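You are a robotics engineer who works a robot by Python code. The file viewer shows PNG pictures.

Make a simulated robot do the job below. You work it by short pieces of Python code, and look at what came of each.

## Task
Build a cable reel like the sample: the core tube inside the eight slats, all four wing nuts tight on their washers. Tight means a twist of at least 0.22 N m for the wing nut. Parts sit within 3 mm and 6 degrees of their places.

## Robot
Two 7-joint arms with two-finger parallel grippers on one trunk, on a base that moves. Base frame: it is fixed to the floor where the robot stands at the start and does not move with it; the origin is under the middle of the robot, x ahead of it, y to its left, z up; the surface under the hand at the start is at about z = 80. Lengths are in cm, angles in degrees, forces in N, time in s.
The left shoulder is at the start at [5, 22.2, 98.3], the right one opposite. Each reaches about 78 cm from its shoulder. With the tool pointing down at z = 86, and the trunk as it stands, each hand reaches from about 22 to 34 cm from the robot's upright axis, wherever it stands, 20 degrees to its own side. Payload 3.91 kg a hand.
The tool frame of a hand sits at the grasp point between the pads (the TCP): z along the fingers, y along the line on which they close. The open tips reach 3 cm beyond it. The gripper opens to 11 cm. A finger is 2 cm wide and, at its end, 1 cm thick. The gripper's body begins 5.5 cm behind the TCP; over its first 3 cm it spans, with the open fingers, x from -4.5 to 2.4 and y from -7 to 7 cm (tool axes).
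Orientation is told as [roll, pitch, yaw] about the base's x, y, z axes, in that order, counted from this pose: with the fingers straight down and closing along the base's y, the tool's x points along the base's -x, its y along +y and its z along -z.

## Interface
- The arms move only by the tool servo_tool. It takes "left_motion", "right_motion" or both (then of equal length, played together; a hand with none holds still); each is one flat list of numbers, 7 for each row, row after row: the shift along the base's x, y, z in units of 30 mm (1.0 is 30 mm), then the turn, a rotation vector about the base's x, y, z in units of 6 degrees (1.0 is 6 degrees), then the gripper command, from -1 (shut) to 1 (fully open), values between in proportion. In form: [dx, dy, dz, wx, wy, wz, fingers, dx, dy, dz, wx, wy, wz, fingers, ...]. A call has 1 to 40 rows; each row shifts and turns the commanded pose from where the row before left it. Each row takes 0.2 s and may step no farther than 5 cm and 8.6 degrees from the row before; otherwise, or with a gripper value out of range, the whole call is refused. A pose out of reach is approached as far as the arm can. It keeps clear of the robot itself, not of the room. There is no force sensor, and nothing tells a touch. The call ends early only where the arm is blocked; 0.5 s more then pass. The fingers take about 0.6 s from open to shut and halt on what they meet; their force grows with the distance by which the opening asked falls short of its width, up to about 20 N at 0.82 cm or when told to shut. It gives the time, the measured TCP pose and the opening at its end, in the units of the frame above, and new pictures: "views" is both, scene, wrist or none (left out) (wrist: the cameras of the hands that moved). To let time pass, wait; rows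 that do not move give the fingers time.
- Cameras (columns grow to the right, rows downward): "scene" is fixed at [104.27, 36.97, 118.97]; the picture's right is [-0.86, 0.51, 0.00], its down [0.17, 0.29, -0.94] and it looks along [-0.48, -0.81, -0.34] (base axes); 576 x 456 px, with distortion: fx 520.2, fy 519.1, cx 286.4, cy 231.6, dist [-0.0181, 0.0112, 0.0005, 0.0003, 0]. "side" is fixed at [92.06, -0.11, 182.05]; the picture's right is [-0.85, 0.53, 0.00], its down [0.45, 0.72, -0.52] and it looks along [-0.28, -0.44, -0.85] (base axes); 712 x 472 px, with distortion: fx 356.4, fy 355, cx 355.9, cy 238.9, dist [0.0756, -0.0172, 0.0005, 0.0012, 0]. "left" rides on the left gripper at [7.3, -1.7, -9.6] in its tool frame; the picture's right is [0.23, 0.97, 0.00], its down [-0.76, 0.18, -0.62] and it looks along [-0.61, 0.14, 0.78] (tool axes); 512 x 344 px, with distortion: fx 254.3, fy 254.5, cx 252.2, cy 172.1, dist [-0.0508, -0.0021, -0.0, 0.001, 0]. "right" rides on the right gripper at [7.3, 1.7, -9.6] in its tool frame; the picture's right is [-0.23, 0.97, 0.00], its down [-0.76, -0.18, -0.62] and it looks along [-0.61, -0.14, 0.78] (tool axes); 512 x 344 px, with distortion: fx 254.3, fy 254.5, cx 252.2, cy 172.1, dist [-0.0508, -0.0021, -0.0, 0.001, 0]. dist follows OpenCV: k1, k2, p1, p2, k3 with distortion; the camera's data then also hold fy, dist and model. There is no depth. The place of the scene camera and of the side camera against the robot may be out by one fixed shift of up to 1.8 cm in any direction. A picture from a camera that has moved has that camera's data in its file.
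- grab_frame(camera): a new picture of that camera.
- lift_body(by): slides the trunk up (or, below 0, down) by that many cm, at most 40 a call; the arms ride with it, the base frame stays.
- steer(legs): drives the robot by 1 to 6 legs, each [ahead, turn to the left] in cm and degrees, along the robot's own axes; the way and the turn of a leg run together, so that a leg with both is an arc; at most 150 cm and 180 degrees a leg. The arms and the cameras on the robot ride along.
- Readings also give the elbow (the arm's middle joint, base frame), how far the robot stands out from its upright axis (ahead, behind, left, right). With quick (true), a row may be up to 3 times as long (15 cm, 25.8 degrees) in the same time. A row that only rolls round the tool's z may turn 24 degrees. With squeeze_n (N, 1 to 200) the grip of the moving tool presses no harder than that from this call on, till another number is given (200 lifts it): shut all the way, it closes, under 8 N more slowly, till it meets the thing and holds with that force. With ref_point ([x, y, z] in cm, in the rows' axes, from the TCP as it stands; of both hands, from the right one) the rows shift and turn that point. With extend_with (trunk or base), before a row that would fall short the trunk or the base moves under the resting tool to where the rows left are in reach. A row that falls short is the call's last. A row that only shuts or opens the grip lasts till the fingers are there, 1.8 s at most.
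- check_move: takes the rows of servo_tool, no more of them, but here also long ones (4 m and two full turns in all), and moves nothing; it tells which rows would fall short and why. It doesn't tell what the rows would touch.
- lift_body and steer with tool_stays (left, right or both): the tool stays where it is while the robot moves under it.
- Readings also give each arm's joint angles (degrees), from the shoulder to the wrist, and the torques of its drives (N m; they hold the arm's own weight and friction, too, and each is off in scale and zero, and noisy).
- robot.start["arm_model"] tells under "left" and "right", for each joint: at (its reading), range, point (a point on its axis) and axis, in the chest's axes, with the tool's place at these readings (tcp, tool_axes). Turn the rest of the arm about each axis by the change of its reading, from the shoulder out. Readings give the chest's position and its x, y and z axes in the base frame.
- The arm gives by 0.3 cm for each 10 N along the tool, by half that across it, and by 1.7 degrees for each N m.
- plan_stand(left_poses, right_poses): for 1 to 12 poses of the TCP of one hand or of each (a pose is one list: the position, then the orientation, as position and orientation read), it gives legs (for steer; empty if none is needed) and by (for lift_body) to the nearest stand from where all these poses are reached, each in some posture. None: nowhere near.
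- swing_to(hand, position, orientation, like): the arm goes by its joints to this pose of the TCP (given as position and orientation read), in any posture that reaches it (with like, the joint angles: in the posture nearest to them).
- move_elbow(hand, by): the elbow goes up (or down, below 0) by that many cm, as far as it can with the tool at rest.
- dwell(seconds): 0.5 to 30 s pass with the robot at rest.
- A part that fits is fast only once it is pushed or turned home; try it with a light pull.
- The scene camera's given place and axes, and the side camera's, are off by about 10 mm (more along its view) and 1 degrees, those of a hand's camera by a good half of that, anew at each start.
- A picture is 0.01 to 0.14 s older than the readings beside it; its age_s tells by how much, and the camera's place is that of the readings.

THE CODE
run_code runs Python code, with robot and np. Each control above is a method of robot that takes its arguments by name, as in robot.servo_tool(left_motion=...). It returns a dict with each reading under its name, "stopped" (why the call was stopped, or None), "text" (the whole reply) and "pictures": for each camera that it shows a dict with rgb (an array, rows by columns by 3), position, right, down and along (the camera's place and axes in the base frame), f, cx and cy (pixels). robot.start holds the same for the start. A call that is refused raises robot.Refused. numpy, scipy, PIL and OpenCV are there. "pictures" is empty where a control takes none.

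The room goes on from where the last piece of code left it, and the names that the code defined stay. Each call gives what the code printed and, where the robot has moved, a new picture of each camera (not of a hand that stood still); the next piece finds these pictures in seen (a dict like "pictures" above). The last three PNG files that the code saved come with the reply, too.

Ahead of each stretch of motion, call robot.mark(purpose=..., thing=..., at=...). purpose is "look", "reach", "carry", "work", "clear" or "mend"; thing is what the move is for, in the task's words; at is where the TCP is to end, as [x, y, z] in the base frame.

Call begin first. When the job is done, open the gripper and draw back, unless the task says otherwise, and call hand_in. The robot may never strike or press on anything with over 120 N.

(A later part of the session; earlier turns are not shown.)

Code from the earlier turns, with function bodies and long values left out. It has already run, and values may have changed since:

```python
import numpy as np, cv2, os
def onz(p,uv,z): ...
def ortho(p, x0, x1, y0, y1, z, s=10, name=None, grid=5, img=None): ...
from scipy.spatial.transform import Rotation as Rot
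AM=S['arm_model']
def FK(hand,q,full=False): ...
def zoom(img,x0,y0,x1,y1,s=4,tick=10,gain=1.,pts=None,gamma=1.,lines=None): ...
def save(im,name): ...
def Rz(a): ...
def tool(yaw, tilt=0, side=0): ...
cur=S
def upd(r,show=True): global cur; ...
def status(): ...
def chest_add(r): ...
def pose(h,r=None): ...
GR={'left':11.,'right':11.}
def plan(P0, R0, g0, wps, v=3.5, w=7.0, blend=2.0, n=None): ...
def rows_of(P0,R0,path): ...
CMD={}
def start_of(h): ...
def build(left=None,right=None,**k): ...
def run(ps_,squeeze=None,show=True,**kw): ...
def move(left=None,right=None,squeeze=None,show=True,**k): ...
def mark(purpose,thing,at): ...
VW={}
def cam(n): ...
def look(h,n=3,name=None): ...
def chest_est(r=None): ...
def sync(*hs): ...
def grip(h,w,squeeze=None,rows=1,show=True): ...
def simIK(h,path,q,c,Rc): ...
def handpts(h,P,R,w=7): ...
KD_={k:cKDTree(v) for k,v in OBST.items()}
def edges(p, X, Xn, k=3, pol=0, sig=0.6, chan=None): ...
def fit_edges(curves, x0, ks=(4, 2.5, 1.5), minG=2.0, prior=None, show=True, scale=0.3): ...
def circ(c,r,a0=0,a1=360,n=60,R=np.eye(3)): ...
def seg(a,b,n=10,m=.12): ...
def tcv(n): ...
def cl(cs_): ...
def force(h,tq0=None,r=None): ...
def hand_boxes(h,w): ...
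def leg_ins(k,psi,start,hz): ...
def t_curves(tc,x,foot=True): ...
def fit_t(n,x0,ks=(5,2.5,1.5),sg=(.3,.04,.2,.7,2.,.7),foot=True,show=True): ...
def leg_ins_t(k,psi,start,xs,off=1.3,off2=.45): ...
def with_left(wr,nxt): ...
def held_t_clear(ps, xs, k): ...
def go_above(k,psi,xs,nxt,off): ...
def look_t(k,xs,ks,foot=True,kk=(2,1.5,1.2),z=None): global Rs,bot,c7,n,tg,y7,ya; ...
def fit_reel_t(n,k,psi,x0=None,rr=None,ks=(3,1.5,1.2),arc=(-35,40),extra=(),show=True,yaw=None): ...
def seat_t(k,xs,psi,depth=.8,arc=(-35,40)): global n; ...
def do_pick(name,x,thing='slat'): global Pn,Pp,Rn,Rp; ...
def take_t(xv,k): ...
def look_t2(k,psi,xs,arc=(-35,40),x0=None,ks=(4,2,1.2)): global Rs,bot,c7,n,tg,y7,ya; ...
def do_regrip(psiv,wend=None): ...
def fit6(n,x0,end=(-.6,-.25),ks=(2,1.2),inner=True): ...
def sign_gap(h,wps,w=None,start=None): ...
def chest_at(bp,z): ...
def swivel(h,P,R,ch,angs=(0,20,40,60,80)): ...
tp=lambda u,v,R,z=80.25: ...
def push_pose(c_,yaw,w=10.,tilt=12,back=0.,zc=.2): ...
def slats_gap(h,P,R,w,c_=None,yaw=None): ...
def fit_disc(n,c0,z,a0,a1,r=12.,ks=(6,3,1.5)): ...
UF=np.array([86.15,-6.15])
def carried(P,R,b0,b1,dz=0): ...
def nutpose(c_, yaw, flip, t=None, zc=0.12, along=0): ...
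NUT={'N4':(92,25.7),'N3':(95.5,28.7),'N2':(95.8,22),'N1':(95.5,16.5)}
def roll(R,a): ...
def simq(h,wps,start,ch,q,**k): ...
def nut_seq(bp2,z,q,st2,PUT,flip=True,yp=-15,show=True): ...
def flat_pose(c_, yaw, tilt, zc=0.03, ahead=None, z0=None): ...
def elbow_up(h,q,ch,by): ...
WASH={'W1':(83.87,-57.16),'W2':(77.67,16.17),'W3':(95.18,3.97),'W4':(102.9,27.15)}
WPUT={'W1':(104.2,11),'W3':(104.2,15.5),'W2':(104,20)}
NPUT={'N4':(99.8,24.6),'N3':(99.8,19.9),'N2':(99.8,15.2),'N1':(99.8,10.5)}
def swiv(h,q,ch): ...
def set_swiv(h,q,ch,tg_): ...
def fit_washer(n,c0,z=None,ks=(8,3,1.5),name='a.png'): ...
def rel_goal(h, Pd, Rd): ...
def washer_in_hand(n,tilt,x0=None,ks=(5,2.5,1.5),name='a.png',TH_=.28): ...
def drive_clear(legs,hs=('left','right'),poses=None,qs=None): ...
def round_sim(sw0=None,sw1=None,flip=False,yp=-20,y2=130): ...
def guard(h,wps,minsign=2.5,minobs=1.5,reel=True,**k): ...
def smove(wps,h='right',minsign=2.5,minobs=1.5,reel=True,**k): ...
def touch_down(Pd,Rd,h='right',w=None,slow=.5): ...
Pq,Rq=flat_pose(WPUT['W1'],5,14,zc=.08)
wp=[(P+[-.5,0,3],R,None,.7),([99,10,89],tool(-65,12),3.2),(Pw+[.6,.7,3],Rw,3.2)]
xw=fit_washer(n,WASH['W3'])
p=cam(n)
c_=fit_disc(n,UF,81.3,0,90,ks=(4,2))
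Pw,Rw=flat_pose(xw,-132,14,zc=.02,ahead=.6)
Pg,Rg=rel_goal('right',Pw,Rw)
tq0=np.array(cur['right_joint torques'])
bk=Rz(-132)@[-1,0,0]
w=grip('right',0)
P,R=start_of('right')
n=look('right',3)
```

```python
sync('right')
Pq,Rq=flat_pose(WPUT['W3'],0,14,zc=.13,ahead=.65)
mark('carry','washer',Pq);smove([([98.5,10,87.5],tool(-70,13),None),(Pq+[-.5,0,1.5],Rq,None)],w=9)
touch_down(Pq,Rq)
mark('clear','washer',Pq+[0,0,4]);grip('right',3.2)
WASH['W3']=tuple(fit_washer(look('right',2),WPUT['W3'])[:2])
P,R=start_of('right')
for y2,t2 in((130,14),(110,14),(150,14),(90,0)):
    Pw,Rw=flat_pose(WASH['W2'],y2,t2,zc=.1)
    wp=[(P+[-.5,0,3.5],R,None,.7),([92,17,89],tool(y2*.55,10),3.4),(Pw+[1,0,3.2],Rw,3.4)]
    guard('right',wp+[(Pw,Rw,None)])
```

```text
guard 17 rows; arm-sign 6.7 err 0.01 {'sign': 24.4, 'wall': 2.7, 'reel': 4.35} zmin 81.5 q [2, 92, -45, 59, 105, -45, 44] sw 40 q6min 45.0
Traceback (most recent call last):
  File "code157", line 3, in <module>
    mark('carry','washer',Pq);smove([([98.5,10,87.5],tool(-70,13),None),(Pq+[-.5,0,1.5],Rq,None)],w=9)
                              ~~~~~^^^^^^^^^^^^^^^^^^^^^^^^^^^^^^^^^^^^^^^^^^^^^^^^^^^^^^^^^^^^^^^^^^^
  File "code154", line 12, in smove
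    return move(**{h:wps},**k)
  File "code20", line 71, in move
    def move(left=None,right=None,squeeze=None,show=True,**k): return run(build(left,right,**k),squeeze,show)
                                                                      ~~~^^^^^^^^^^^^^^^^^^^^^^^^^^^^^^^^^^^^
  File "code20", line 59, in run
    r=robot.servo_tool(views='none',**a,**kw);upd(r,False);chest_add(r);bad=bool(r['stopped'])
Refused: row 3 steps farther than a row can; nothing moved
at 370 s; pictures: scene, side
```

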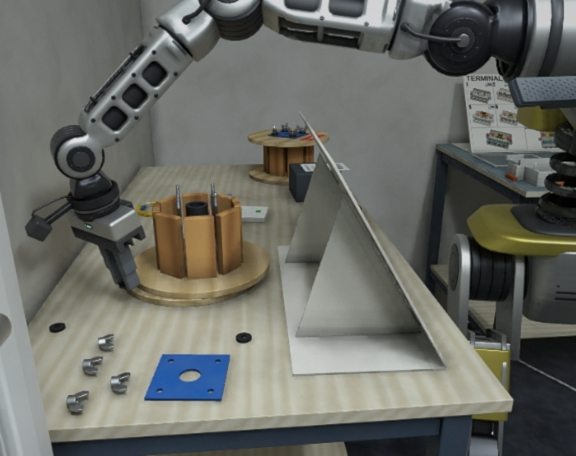

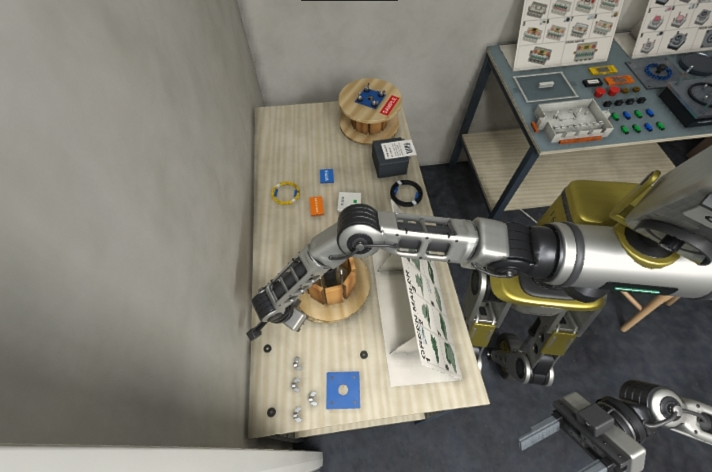

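```python
mark('carry','washer',Pq);smove([([98.5,10,87.5],tool(-70,13),None),(Pq+[-.5,0,1.5],Rq,None)],w=8.3)
touch_down(Pq,Rq)
mark('clear','washer',Pq+[0,0,4]);grip('right',3.2)
WASH['W3']=tuple(fit_washer(look('right',2),WPUT['W3'])[:2])
P,R=start_of('right')
for y2,t2 in((130,14),(110,14),(150,14),(90,0),(-90,0),(-130,14),(180,14)):
    Pw,Rw=flat_pose(WASH['W2'],y2,t2,zc=.1)
    wp=[(P+[-.5,0,3.5],R,None,.7),([92,17,89],tool(y2*.55,10),3.4),(Pw+[1,0,3.2],Rw,3.4)]
    print(y2,t2,end='');guard('right',wp+[(Pw,Rw,None)])
```

```text
guard 18 rows; arm-sign 6.7 err 0.01 {'sign': 24.4, 'wall': 2.7, 'reel': 4.34} zmin 81.5 q [2, 92, -45, 59, 105, -45, 44] sw 40 q6min 45.0
  r at [103.35  15.57  84.6 ] err [ 0.06  0.07 -0.08] [ 0.1 -0.2  0.3] w 1.98 q [1.5, 91.7, -44.1, 58.7, 105.3, -44.8, 44.0] el [ 78.    2.5 118.5]
  t 374.0 rows 18 chest z 118.94
 guard 4 rows; arm-sign 5.4 err 0.01 {'sign': 25.6, 'wall': 2.9, 'reel': 12.36} zmin 80.1 q [3, 88, -42, 55, 102, -47, 43] sw 35 q6min 46.0
  r at [103.8   15.54  83.19] err [ 0.08  0.11 -0.06] [ 0.1 -0.4  0. ] w 1.98 q [3.1, 87.7, -42.4, 54.6, 101.9, -46.4, 43.2] el [ 78.    2.6 116.4]
  t 375.2 rows 4 chest z 118.93
  off [0.02 0.04 0.02] F [ 0.4 -0.1 -0.7]
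  grip right 3.16 t 375.8 err [ 0.08  0.11 -0.06]
  fit [104.229  15.536   1.11    0.33 ] n 42 med px 0.16
130 14 guard 24 rows; arm-sign 5.9 err 0.02 {'sign': 10.7, 'wall': 3.0, 'reel': 1.99} zmin 80.0 q [27, 109, -84, 110, 116, -25, -74] sw 53 q6min 25.0
110 14 guard 21 rows; arm-sign 5.9 err 0.02 {'sign': 10.0, 'wall': 3.0, 'reel': 2.19} zmin 80.0 q [19, 111, -81, 114, 109, -16, -47] sw 58 q6min 16.0
150 14 guard 26 rows; arm-sign 5.9 err 0.02 {'sign': 11.6, 'wall': 3.0, 'reel': 2.91} zmin 80.0 q [28, 107, -83, 108, 117, -33, -93] sw 50 q6min 33.0
90 0 guard 18 rows; arm-sign 4.7 err 0.02 {'sign': 8.5, 'wall': 3.0, 'reel': 5.3} zmin 80.0 q [-3, 110, -57, 116, 85, -28, 5] sw 58 q6min 28.0
-90 0 guard 18 rows; arm-sign 4.5 err 0.02 {'sign': 8.5, 'wall': 3.0, 'reel': 10.09} zmin 80.0 q [-40, 127, -40, 116, 113, -4, 171] sw 86 q6min 4.0
-130 14 guard 23 rows; arm-sign 5.9 err 0.01 {'sign': 10.6, 'wall': 3.0, 'reel': 9.77} zmin 80.0 q [-49, 130, -32, 106, 158, -23, 172] sw 88 q6min 23.0
180 14 guard 31 rows; arm-sign 5.9 err 0.01 {'sign': 11.8, 'wall': 3.0, 'reel': 4.68} zmin 80.0 q [28, 105, -79, 105, 112, -43, -117] sw 46 q6min 35.0
at 376 s; pictures: scene, right, side, a.png
```

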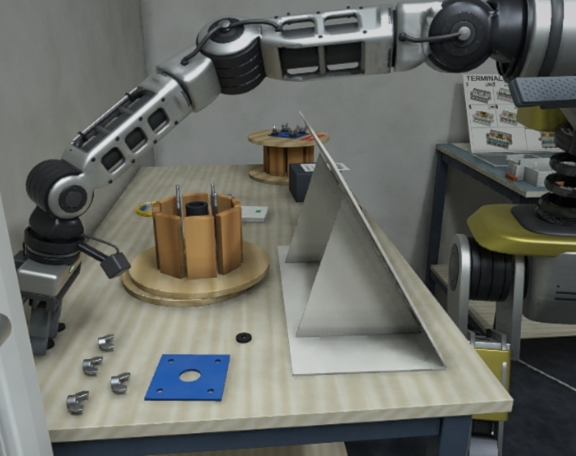

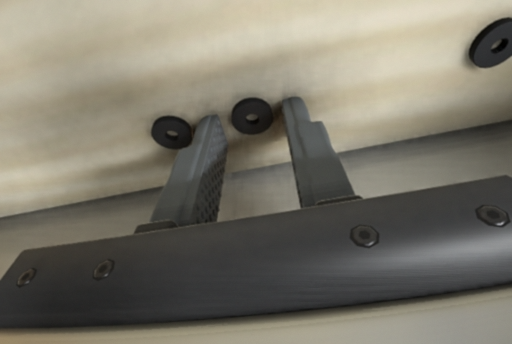

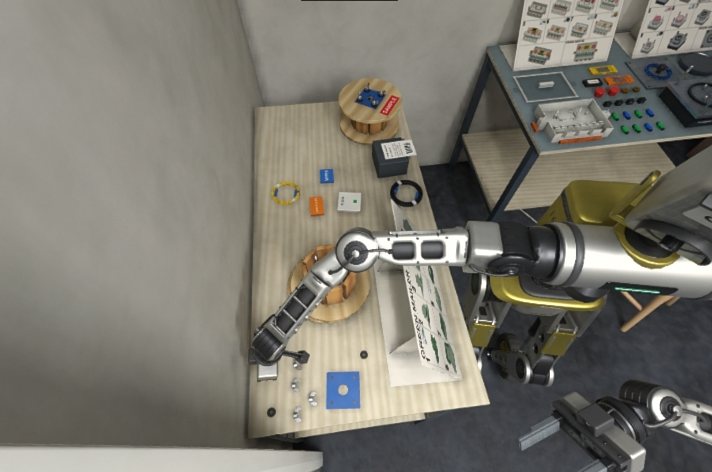

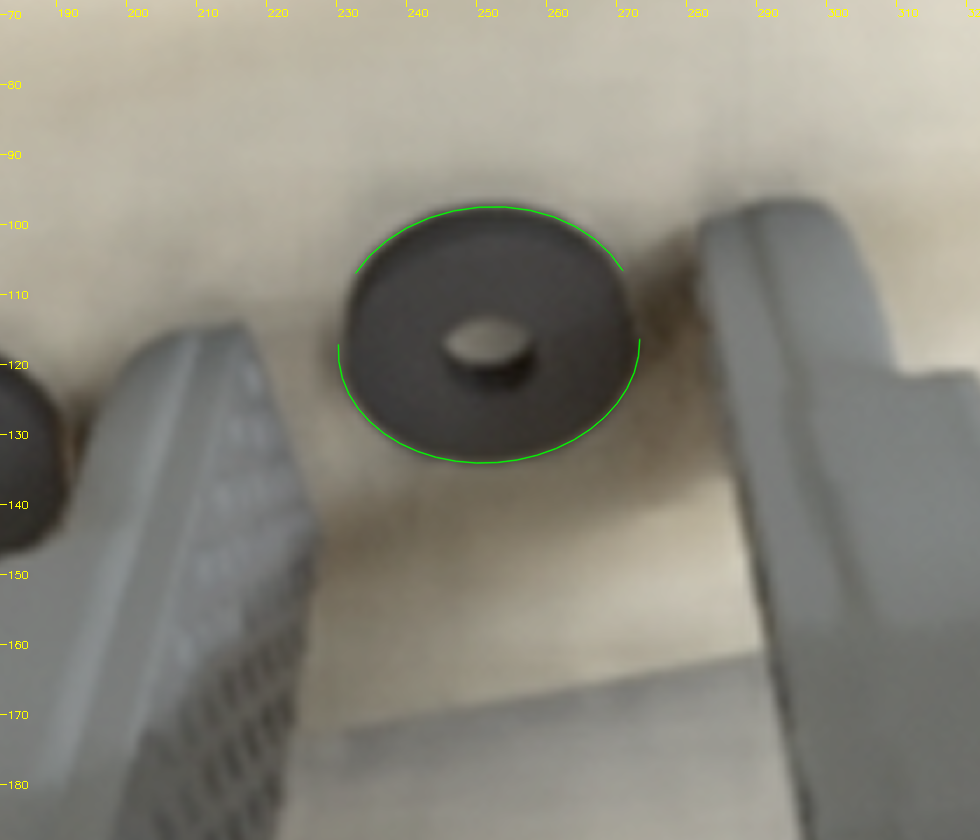

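```python
def lift(by,**k):
    r=upd(robot.lift_body(by=float(by),**k),False);CMD.clear();chest_add(r);print('chest',r['chest position'],chest_est()[0].round(2),r.get('trunk travel left (down, up)'));sync();return r
lift(3.5)
P,R=start_of('right');print(P)
Pw,Rw=flat_pose(WASH['W2'],140,14,zc=.1)
wp=[([93,18,89],tool(70,10),3.4),(Pw+[1,0,3.2],Rw,3.4)]
guard('right',wp+[(Pw,Rw,None)],w=8.3)
mark('reach','washer',Pw);smove(wp,w=8.3)
n=look('right',3);xw=fit_washer(n,WASH['W2'])
```

```text
chest [26.76, -3.99, 122.46] [ 25.96   7.69 122.38] [-46.6, 1.6]
[103.82736015  15.45898465  86.71052872]
 guard 20 rows; arm-sign 7.7 err 0.02 {'sign': 11.2, 'wall': 3.1, 'reel': 2.66} zmin 80.0 q [17, 103, -79, 104, 120, -24, -87] sw 56 q6min 24.0
 guard 19 rows; arm-sign 8.8 err 0.0 {'sign': 10.8, 'wall': 3.1, 'reel': 2.66} zmin 83.2 q [20, 108, -78, 106, 124, -28, -90] sw 55 q6min 28.0
  r at [78.81 16.18 86.48] err [-0.02  0.14  0.13] [-0.2 -0.1  0.4] w 3.42 q [22.2, 107.8, -79.6, 106.4, 121.6, -29.1, -88.4] el [ 76.2  -1.3 129.1]
  t 381.0 rows 19 chest z 122.46
  fit [77.703 16.241  1.116  0.33 ] n 42 med px 0.1
at 381 s; pictures: scene, right, left, side, a.png
```

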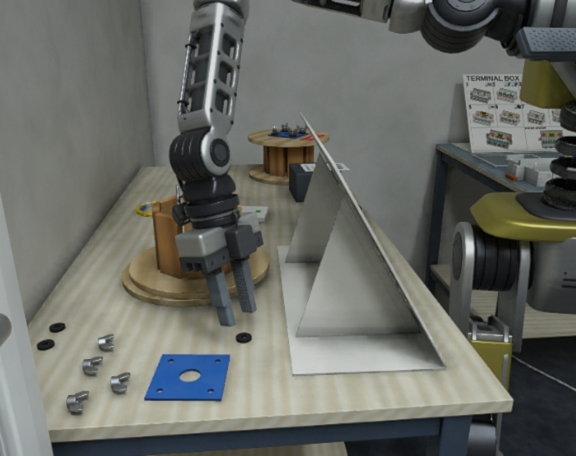

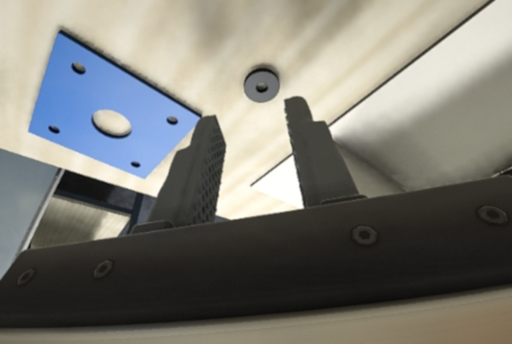

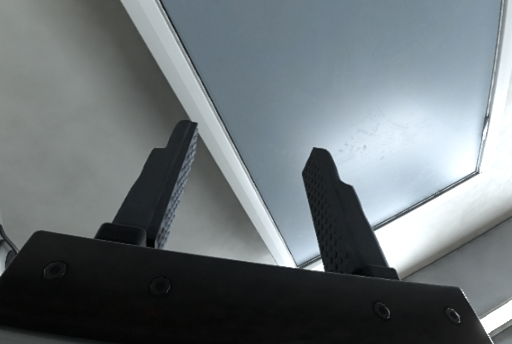

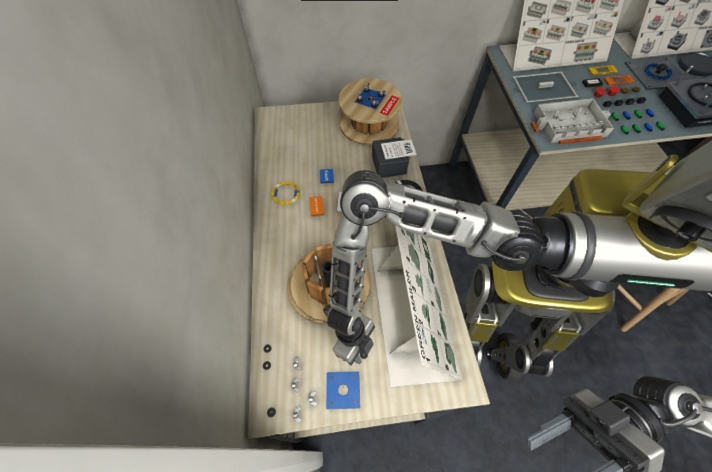

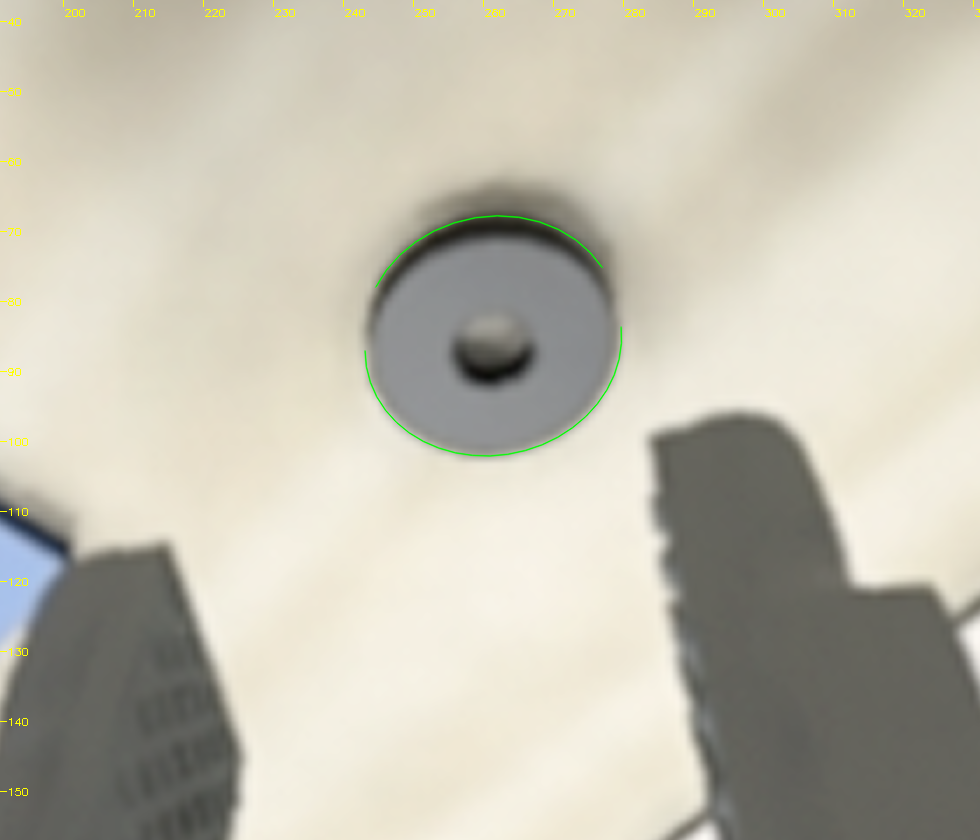

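```python
import inspect
status()
print(WASH,WPUT,NUT,NPUT,xw)
```

```text
t 381.0 base [26.18  7.39 77.35] chest z 122.46 [-46.6, 1.6] out [44.6, 29.3, 31.5, 60.2]
  l [ 53.06  42.11 120.37] z [0.957 0.29  0.004] y [-0.24   0.783  0.574] w 6.21 q [72.6, 10.1, -78.7, 113.8, 3.0, -42.1, 34.0] el [  8.4  45.9 113.9] fk- [0.11 0.1  0.22]
  r [78.71 16.11 86.54] z [-0.187  0.15  -0.971] y [-0.636 -0.772  0.003] w 3.42 q [22.2, 107.8, -79.6, 106.4, 121.6, -29.1, -88.4] el [ 76.2  -1.3 129.1] fk- [0.07 0.09 0.02]
{'W1': (np.float64(104.07170103297632), np.float64(11.092498078121979)), 'W2': (77.67, 16.17), 'W3': (np.float64(104.22877064259231), np.float64(15.535556127586288)), 'W4': (103.1, 26.98)} {'W1': (104.2, 11), 'W3': (104.2, 15.5), 'W2': (104, 20)} {'N4': (92, 25.7), 'N3': (95.5, 28.7), 'N2': (95.8, 22), 'N1': (95.5, 16.5)} {'N4': (99.8, 24.6), 'N3': (99.8, 19.9), 'N2': (99.8, 15.2), 'N1': (99.8, 10.5)} [77.70273196 16.24106143  1.11569553  0.33      ]
at 381 s; pictures: none, as the robot has not moved
```

```python
n=look('right');n2=look('side');n3=look('scene')
save(zoom(VW[n]['rgb'],0,0,512,344,2,50,gamma=.8),'a.png')
save(zoom(VW[n2]['rgb'],150,50,600,400,2,50,gamma=.8),'b.png')
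save(zoom(VW[n3]['rgb'],0,0,576,456,1.6,50,gamma=.8),'c.png')
print(n,n2,n3)
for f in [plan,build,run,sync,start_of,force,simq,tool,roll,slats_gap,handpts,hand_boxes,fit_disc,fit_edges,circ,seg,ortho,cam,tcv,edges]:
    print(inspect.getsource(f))
```

```text
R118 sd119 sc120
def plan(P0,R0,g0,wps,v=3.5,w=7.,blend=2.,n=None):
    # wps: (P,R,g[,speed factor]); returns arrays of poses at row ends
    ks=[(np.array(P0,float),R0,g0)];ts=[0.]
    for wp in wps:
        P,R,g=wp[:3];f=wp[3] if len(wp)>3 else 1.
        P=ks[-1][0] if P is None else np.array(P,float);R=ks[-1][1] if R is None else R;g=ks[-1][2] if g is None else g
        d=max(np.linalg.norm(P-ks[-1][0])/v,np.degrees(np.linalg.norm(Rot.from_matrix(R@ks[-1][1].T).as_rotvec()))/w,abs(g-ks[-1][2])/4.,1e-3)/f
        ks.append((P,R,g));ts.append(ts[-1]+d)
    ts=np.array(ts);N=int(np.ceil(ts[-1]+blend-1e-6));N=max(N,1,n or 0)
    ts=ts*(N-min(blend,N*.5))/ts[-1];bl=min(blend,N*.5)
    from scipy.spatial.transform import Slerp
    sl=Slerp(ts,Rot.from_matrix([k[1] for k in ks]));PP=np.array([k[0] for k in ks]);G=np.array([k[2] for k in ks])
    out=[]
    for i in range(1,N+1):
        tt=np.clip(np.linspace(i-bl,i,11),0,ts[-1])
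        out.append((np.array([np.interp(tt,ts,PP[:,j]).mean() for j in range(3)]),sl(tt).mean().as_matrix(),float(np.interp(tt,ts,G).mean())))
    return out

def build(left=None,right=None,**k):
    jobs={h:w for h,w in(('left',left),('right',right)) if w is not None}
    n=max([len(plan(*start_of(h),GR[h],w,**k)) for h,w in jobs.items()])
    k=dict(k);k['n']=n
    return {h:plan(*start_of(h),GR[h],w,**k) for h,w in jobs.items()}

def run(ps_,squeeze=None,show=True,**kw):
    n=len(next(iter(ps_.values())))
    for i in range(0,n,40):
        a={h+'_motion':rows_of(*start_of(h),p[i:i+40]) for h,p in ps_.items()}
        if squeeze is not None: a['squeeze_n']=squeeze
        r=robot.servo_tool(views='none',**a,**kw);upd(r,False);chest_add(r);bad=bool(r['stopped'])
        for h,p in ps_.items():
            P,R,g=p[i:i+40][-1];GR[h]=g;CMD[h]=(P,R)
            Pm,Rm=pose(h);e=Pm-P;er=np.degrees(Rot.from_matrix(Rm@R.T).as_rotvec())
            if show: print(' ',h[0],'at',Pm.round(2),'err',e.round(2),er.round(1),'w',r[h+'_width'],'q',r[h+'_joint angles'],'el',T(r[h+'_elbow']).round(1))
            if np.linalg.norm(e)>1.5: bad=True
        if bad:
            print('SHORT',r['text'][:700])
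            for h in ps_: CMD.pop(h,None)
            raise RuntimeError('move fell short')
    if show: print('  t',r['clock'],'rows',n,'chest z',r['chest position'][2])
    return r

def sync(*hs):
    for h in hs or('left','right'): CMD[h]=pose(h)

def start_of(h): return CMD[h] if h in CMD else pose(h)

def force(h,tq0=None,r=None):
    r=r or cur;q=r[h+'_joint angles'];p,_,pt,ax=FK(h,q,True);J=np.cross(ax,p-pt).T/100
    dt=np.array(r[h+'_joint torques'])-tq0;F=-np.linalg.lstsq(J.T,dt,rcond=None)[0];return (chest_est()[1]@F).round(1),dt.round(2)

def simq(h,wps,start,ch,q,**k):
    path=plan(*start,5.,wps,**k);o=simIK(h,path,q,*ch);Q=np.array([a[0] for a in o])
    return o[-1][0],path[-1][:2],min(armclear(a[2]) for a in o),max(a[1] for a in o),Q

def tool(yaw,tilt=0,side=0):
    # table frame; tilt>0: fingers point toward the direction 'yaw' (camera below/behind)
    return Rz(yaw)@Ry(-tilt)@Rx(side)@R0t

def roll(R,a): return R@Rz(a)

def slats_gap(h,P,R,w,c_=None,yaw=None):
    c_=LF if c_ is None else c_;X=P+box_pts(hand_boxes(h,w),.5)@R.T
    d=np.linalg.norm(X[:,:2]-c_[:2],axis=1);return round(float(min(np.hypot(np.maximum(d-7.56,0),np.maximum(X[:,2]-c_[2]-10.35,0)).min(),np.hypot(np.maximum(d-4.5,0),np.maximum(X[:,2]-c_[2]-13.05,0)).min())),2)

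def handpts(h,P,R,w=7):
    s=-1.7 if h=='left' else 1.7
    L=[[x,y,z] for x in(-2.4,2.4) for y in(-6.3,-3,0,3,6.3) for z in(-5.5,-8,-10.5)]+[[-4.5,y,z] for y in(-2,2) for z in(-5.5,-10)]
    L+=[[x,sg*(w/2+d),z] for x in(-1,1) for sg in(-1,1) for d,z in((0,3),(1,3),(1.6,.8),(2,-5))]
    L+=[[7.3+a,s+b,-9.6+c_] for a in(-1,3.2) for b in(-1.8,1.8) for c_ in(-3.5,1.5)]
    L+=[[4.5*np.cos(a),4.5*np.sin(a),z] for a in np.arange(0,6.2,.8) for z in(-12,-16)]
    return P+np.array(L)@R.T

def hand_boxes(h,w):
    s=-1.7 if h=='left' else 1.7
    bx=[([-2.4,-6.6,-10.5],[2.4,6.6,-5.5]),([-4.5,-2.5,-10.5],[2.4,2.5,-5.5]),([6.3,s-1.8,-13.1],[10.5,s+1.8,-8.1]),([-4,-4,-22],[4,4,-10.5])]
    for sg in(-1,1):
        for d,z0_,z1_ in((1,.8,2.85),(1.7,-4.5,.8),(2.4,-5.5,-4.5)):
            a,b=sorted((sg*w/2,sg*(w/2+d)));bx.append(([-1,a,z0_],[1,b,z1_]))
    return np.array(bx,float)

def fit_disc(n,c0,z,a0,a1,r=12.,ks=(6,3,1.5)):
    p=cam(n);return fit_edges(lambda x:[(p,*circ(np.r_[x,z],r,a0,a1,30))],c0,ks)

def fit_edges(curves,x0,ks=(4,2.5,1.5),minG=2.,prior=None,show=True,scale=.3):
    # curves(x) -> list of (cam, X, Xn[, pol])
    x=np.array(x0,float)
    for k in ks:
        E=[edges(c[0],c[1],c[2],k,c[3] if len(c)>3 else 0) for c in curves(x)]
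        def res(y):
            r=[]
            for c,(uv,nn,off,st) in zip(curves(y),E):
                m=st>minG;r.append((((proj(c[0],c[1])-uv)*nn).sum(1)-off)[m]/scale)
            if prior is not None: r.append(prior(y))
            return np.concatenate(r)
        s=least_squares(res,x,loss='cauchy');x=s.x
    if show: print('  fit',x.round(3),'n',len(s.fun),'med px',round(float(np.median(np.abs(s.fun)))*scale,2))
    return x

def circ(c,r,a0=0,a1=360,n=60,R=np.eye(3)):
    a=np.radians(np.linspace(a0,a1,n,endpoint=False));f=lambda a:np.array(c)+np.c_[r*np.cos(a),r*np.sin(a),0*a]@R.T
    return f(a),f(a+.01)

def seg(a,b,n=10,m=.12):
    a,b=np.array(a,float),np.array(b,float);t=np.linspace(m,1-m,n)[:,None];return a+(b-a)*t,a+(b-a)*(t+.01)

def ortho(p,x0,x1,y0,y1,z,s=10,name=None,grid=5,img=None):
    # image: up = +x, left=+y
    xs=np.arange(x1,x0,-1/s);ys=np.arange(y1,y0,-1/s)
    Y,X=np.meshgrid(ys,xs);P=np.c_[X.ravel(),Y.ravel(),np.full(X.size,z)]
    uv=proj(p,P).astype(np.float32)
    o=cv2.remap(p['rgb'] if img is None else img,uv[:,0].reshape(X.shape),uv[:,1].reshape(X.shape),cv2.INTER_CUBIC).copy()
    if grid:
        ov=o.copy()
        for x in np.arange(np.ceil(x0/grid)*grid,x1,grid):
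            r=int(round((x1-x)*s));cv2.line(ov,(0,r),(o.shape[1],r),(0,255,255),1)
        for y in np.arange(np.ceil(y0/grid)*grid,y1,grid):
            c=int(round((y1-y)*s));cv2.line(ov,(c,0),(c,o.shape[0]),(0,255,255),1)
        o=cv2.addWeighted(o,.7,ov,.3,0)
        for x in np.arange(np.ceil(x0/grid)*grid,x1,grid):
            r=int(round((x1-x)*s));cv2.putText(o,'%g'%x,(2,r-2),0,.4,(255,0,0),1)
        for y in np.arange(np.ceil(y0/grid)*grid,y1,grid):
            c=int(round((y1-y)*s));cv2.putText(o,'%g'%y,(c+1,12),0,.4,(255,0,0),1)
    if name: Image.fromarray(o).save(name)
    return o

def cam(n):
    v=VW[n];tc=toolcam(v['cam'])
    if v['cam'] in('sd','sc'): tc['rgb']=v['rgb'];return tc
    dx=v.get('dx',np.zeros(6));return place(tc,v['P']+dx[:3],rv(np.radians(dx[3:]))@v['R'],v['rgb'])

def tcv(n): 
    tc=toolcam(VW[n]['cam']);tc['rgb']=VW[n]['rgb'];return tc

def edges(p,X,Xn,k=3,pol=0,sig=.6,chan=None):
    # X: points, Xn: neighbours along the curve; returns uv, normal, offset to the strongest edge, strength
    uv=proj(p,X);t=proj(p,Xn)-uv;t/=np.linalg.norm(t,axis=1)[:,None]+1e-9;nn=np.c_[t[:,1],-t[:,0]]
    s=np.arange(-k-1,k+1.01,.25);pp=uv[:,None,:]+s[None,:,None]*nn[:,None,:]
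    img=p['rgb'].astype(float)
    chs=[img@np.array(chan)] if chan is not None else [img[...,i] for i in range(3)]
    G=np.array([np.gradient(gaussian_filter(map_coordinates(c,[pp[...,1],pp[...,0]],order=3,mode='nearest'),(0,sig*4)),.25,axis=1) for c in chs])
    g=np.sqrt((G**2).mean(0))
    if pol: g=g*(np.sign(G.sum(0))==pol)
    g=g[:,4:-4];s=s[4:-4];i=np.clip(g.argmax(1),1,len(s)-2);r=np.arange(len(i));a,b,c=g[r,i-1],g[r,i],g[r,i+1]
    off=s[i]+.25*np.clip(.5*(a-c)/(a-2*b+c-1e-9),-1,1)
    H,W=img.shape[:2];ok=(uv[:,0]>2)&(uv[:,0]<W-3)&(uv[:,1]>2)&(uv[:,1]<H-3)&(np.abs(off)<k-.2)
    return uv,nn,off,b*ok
at 381 s; pictures: a.png, b.png, c.png
```

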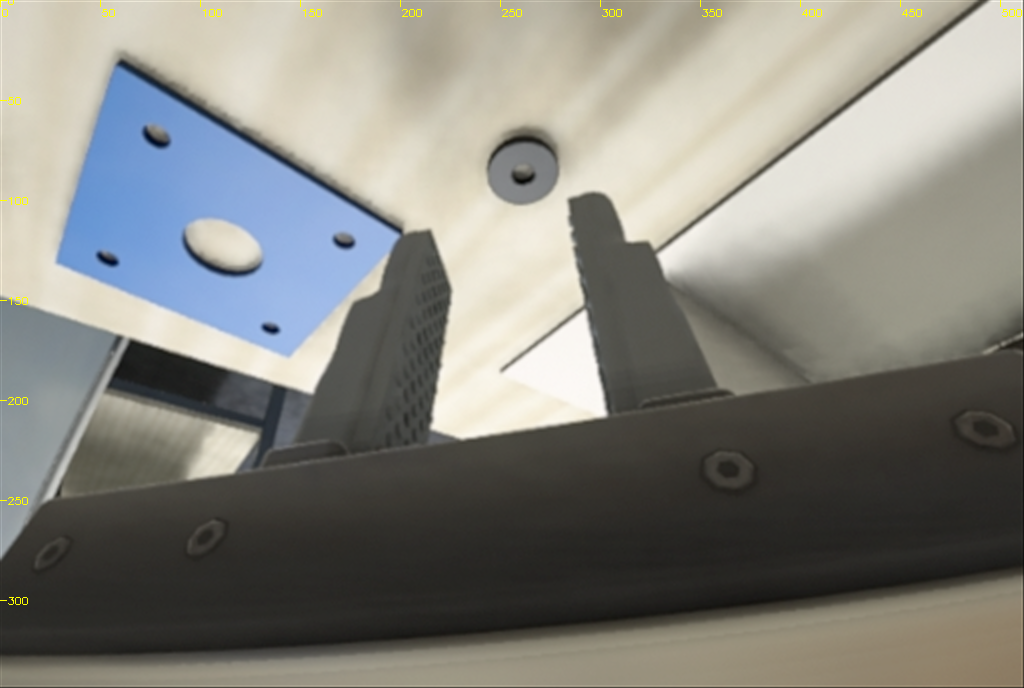

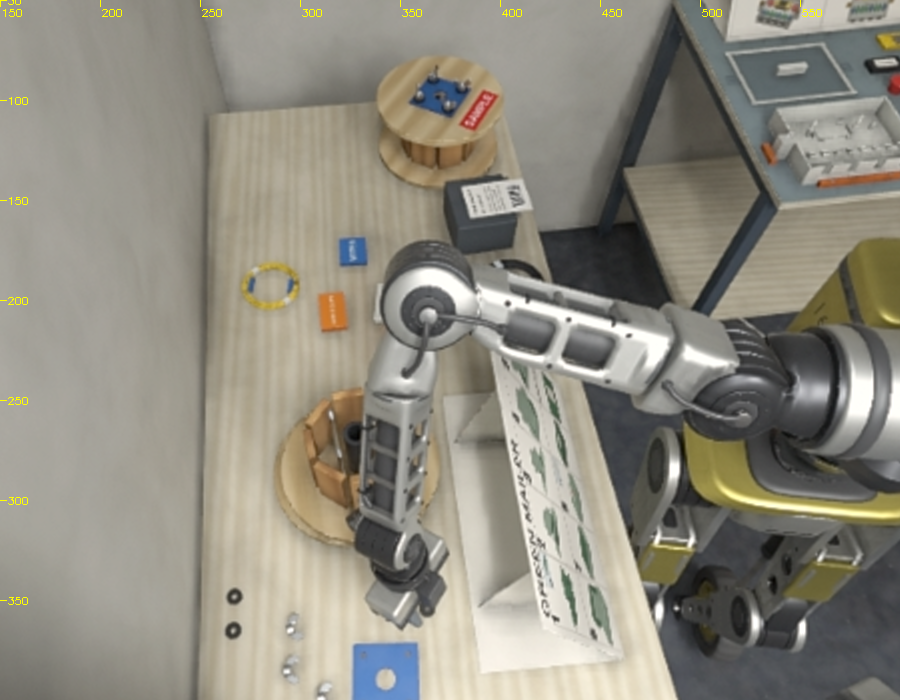

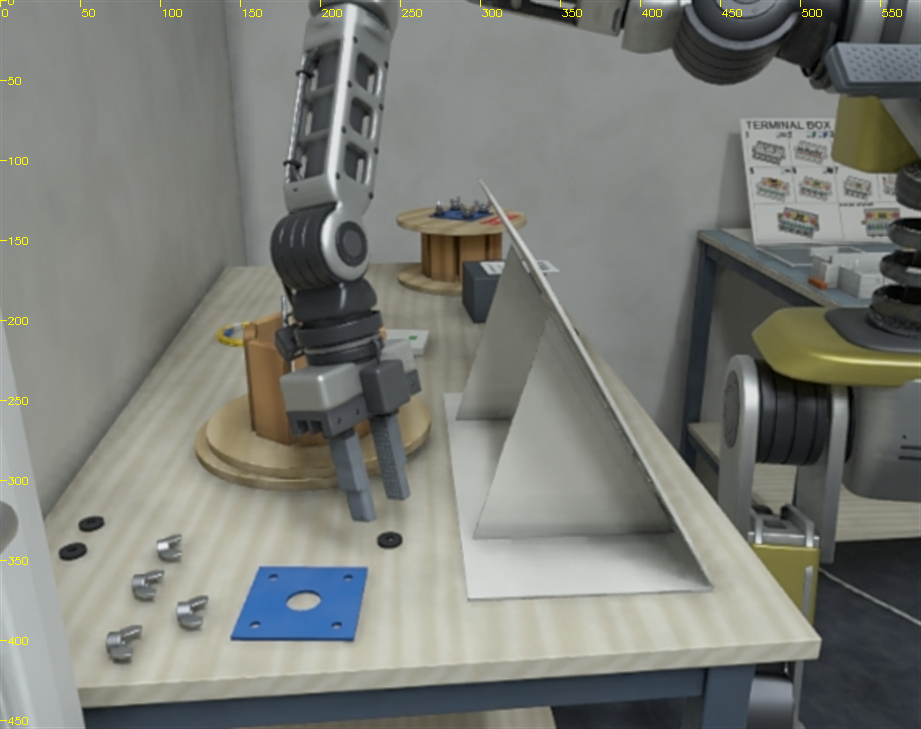

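```python
x=fit_washer(n,xw)
print(CMD['right'][0],GR)
mark('reach','washer',flat_pose(x,140,14,zc=.1)[0])
e=touch_down(*flat_pose(x,140,14,zc=.1),w=3.)
n=look('right');x2=fit_washer(n,x)
status()
```

```text
fit [77.703 16.241  1.115  0.33 ] n 42 med px 0.1
[78.82817993 16.03727128 86.34423462] {'left': 6.2, 'right': 3.4}
 guard 5 rows; arm-sign 7.7 err 0.01 {'sign': 10.8, 'wall': 20.7, 'reel': 2.89} zmin 79.9 q [20, 103, -82, 104, 120, -24, -87] sw 56 q6min 24.0
  r at [77.83 16.05 83.06] err [-0.05  0.08  0.05] [0.  0.1 0. ] w 3.01 q [20.4, 102.8, -81.6, 104.3, 119.8, -24.2, -86.9] el [ 77.   -0.5 127.1]
  t 382.1 rows 5 chest z 122.46
  off [-0.04 -0.06 -0.08] F [ 0.7  1.  -2.8]
  fit [77.623 16.226  1.02   0.33 ] n 41 med px 0.23
t 382.1 base [26.18  7.39 77.35] chest z 122.46 [-46.6, 1.6] out [44.6, 29.3, 31.5, 59.2]
  l [ 53.06  42.11 120.38] z [0.957 0.29  0.004] y [-0.24   0.783  0.574] w 6.21 q [72.6, 10.1, -78.7, 113.8, 3.0, -42.1, 34.0] el [  8.4  45.9 113.9] fk- [0.11 0.1  0.22]
  r [77.86 16.11 82.98] z [-0.184  0.162 -0.969] y [-0.649 -0.76  -0.003] w 3.01 q [20.4, 102.8, -81.6, 104.3, 119.8, -24.2, -86.9] el [ 77.   -0.5 127.1] fk- [-0.06 -0.04  0.24]
at 382 s; pictures: scene, right, side, a.png
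```

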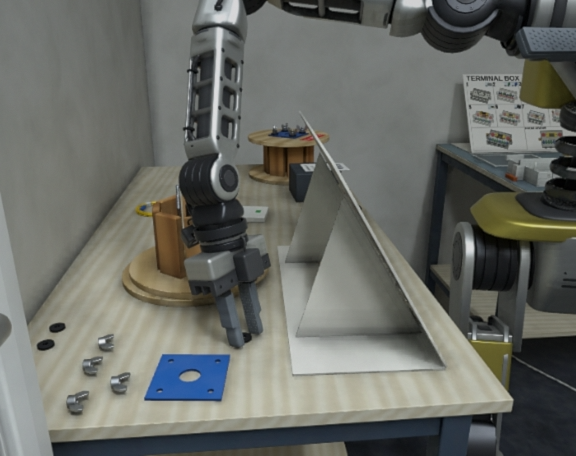

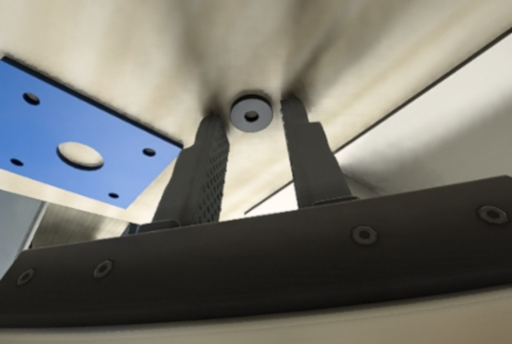

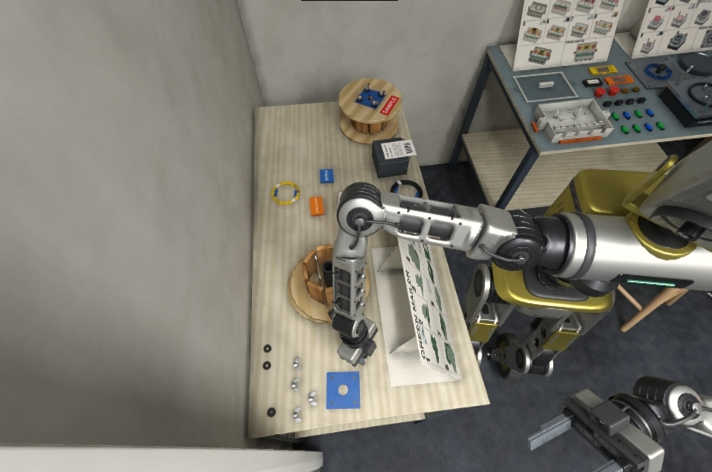

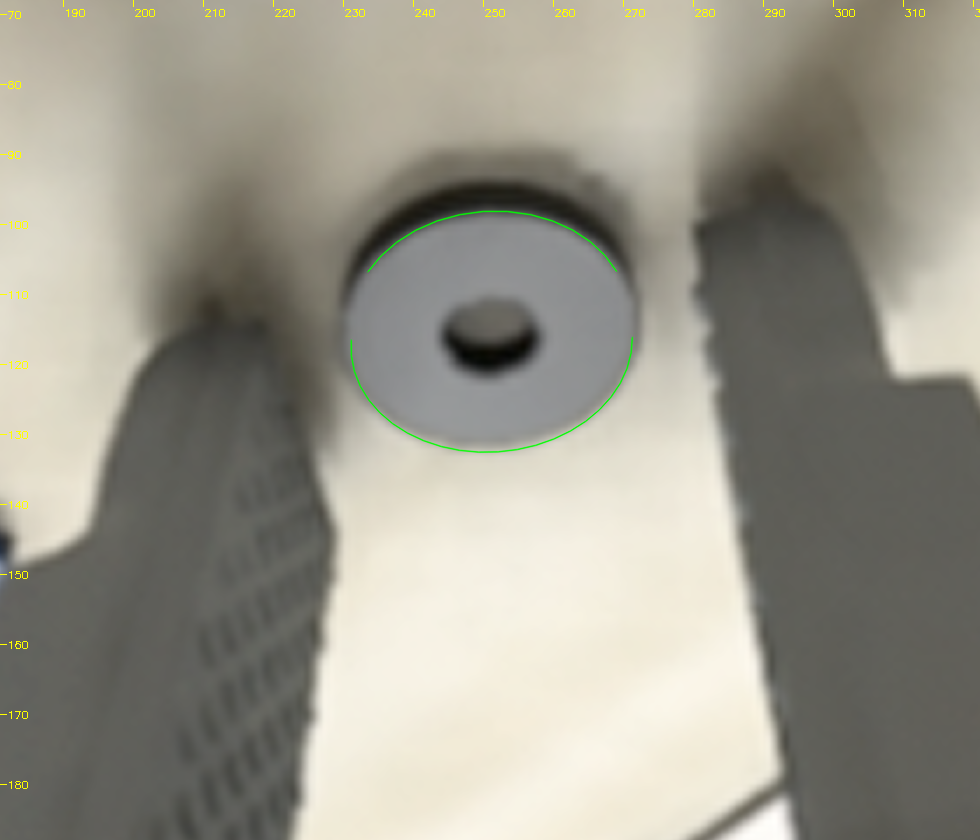

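```python
w_=grip('right',0)
assert 1.8<w_<2.2
Pp,Rp=flat_pose(WPUT['W2'],5,14,zc=.13)
mark('carry','washer',Pp)
P0,R0_=start_of('right')
wps=[(P0+[0,0,1.5],None,None,.4),(P0+[3,.5,6],tool(120,14),None),(np.array([97,19.5,90]),tool(30,14),None),(Pp+[0,0,2.],Rp,None)]
smove(wps,w=8.3)
n=look('right');print(n);xh=washer_in_hand(n,14)
```

```text
grip right 2.03 t 382.7 err [0.03 0.11 0.09]
 guard 20 rows; arm-sign 7.7 err 2.81 {'sign': 10.7, 'wall': 2.7, 'reel': 2.69} zmin 80.2 q [-57, 102, -3, 59, 123, -31, 40] sw 59 q6min 21.0
Traceback (most recent call last):
  File "code163", line 7, in <module>
    smove(wps,w=8.3)
    ~~~~~^^^^^^^^^^^
  File "code154", line 9, in smove
    if not guard(h,wps,minsign,minobs,reel,**k): raise RuntimeError('guard')
                                                 ^^^^^^^^^^^^^^^^^^^^^^^^^^^
RuntimeError: guard
at 383 s; pictures: scene, right, side
```

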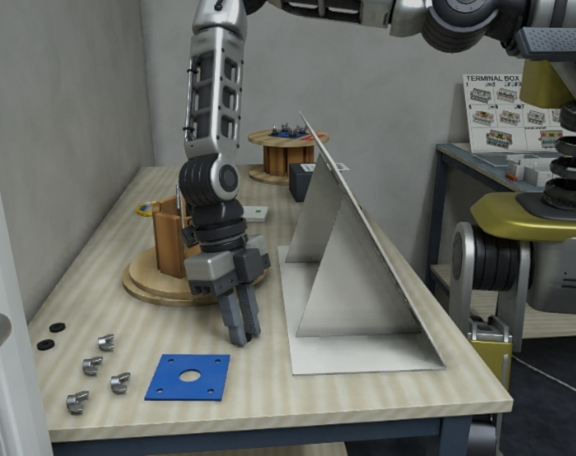

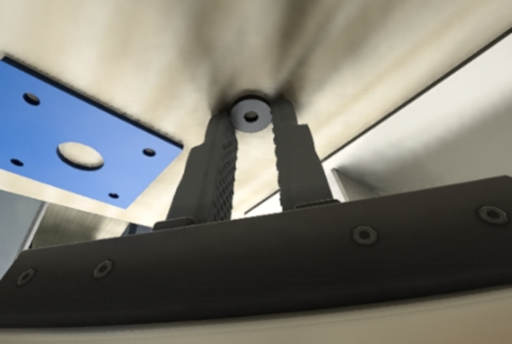

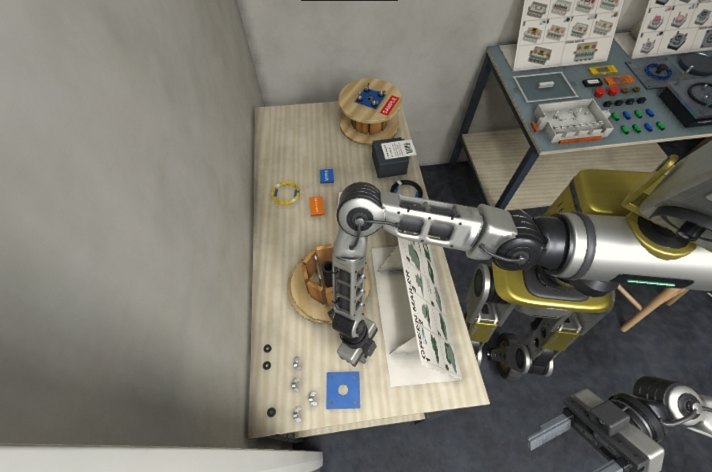

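```python
def showsim(wps,h='right',**k):
    ch=chest_est();path=plan(*start_of(h),5.,wps,**k);o=simIK(h,path,cur[h+'_joint angles'],*ch)
    for a,p in zip(o,path): print(p[0].round(1),np.round(a[0]).astype(int),round(a[1],2),swiv(h,a[0],ch))
showsim(wps,w=8.3)
r=robot.check_move(right_motion=rows_of(*start_of('right'),plan(*start_of('right'),0,wps,w=8.3)));print(r['text'])
```

```text
[77.9 16.  83.4] [ 21 103 -82 105 120 -24 -87] 0.0 56
[78.1 16.  84.5] [ 21 105 -81 106 121 -25 -86] 0.02 55
[79.  16.1 86.1] [ 21 108 -80 107 123 -26 -82] 0.0 55
[80.2 16.4 87.9] [ 21 111 -79 107 126 -26 -77] 0.0 55
[81.5 16.6 88.9] [ 21 112 -78 107 128 -26 -71] 0.0 55
[82.9 16.9 89.1] [ 20 112 -77 105 129 -25 -65] 0.0 55
[84.3 17.1 89.2] [ 18 112 -75 103 130 -24 -58] 0.0 56
[85.8 17.4 89.3] [ 15 112 -73 101 131 -23 -51] 0.0 56
[87.2 17.7 89.4] [ 12 111 -70  99 131 -22 -43] 0.0 57
[88.6 17.9 89.5] [  9 111 -67  97 132 -22 -35] 0.0 58
[90.1 18.2 89.6] [  5 111 -64  95 131 -21 -26] 0.0 59
[91.5 18.5 89.7] [  0 110 -60  92 131 -21 -18] 0.0 60
[92.9 18.7 89.7] [ -5 110 -55  90 131 -22  -9] 0.0 61
[94.3 19.  89.8] [-10 110 -50  87 130 -22   0] 0.0 62
[95.8 19.3 89.9] [-16 110 -45  83 130 -24   9] 0.0 62
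[97.5 19.5 89.4] [-23 108 -38  78 129 -26  17] 0.0 62
[99.5 19.7 88.3] [-33 104 -26  71 125 -30  25] 0.0 59
[101.6  19.8  86.7] [-57 101   1  61 122 -35  31] 0.0 55
[103.2  19.9  85.6] [-57 102  -2  60 123 -32  38] 2.03 58
[103.8  20.   85.2] [-57 102  -3  59 123 -31  40] 2.81 59
every row is in reach
at 383 s; pictures: scene, side
```

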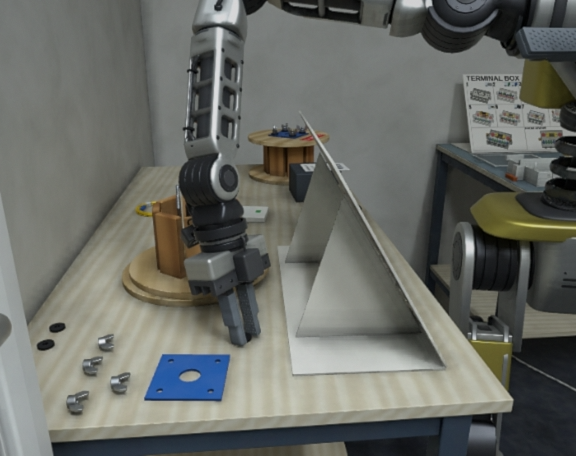

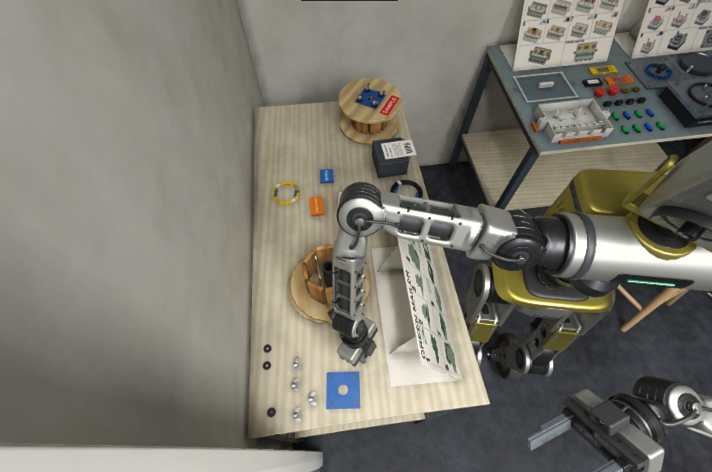

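```python
def simIK(h,path,q,c,Rc):
    q=np.array(q,float);rg=np.array(AM[h]['range']);out=[]
    for P,R,g in path:
        Pl=Rc.T@(P-c);Rl=Rc.T@R
        for it in range(60):
            p,r,pt,ax=FK(h,q,True);e=np.r_[Pl-p,Rot.from_matrix(Rl@r.T).as_rotvec()*20]
            if np.linalg.norm(e)<.02: break
            J=np.vstack([np.cross(ax,p-pt).T,ax.T*20]);lam=.3+4*np.linalg.norm(e)
            dq=J.T@np.linalg.solve(J@J.T+lam*np.eye(6),e)
            lim=((q+np.degrees(dq)>rg[:,1])|(q+np.degrees(dq)<rg[:,0]))
            if lim.any():
                J2=J*(~lim);dq=J2.T@np.linalg.solve(J2@J2.T+lam*np.eye(6),e)
            dq=np.degrees(dq);dq*=min(1,5/np.abs(dq).max());q=np.clip(q+dq,rg[:,0],rg[:,1])
        p,r,pt,ax=FK(h,q,True);out.append((q.copy(),np.linalg.norm(np.r_[Pl-p,Rot.from_matrix(Rl@r.T).as_rotvec()*20]),pt@Rc.T+c))
    return out
showsim(wps+[(Pp,Rp,None)],w=8.3)
```

```text
[77.9 16.  83.4] [ 21 103 -82 105 120 -24 -87] 0.0 56
[78.2 16.  84.5] [ 21 105 -81 106 121 -25 -86] 0.0 55
[79.  16.2 86.3] [ 21 108 -80 107 123 -26 -82] 0.0 55
[80.3 16.4 88. ] [ 21 111 -79 107 126 -26 -76] 0.01 55
[81.7 16.6 88.9] [ 21 112 -78 106 128 -26 -70] 0.01 55
[83.2 16.9 89.2] [ 19 112 -76 105 130 -25 -64] 0.01 55
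[84.6 17.2 89.2] [ 17 112 -75 103 131 -24 -57] 0.0 56
[86.1 17.5 89.3] [ 14 112 -72 101 131 -23 -49] 0.0 57
[87.6 17.7 89.4] [ 11 111 -69  99 132 -22 -41] 0.0 58
[89.1 18.  89.5] [  7 111 -66  96 132 -21 -33] 0.0 58
[90.5 18.3 89.6] [  3 111 -62  94 132 -21 -24] 0.0 59
[92.  18.6 89.7] [ -2 111 -58  91 132 -21 -15] 0.0 60
[93.5 18.8 89.8] [ -8 110 -53  89 131 -22  -6] 0.0 61
[95.  19.1 89.9] [-13 110 -48  85 131 -23   3] 0.0 62
[96.5 19.4 89.8] [-19 109 -42  81 130 -24  12] 0.0 63
[98.4 19.6 88.9] [-28 107 -33  75 128 -27  21] 0.0 61
[100.6  19.8  87.4] [-43 102 -14  66 123 -33  29] 0.0 57
[102.6  19.9  85.7] [-58 101   0  61 123 -32  35] 1.17 57
[103.7  20.   84. ] [-58 100   0  62 119 -30  41] 2.83 57
[103.8  20.   83.2] [-58  99   0  63 118 -29  43] 3.43 56
at 383 s; pictures: none, as the robot has not moved
```

```python
ch=chest_est()
for q4 in (2,20,40,60,80,100):
    pt=FK('right',np.array([-40,100,0,q4,120,-30,40.]),True)[2]@ch[1].T+ch[0];print(q4,pt[1].round(1),pt[3].round(1),pt[5].round(1),np.linalg.norm(pt[5]-pt[1]).round(1))
print(AM['right']['range'])
print(np.linalg.norm(Pp-19*Rp[:,2]-pt[1]))
```

```text
2 [ 48.7   7.6 122.3] [ 78.4   5.8 125. ] [106.6   1.9 129.4] 58.6
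20 [ 48.7   7.6 122.3] [ 78.4   5.8 125. ] [107.1   8.7 123.5] 58.4
40 [ 48.7   7.6 122.3] [ 78.4   5.8 125. ] [104.3  16.  117.2] 56.4
60 [ 48.7   7.6 122.3] [ 78.4   5.8 125. ] [ 98.3  22.  111.7] 52.7
80 [ 48.7   7.6 122.3] [ 78.4   5.8 125. ] [ 90.   26.  107.9] 47.4
100 [ 48.7   7.6 122.3] [ 78.4   5.8 125. ] [ 80.3  27.6 106.1] 40.7
[[-66.0, 170.0], [-23.0, 147.0], [-147.0, 147.0], [2.0, 144.0], [-164.0, 164.0], [-115.0, 115.0], [-172.0, 172.0]]
55.85447539387432
at 383 s; pictures: none, as the robot has not moved
```

```python
move(right=wps,w=8.3)
n=look('right');print(n);xh=washer_in_hand(n,14);print(swiv('right',cur['right_joint angles'],chest_est()))
```

```text
r at [103.81  19.99  85.18] err [0.02 0.   0.01] [0.  0.  0.3] w 2.03 q [7.6, 74.7, -23.0, 47.6, 79.4, -57.4, 38.0] el [ 77.1   3.9 114.3]
  t 387.5 rows 20 chest z 122.46
R122
  fit [ 0.5   -0.009  2.736  0.851 -0.844] n 40 med px 0.07
[0.47 0.   2.73]
8
at 387 s; pictures: scene, right, side, a.png
```

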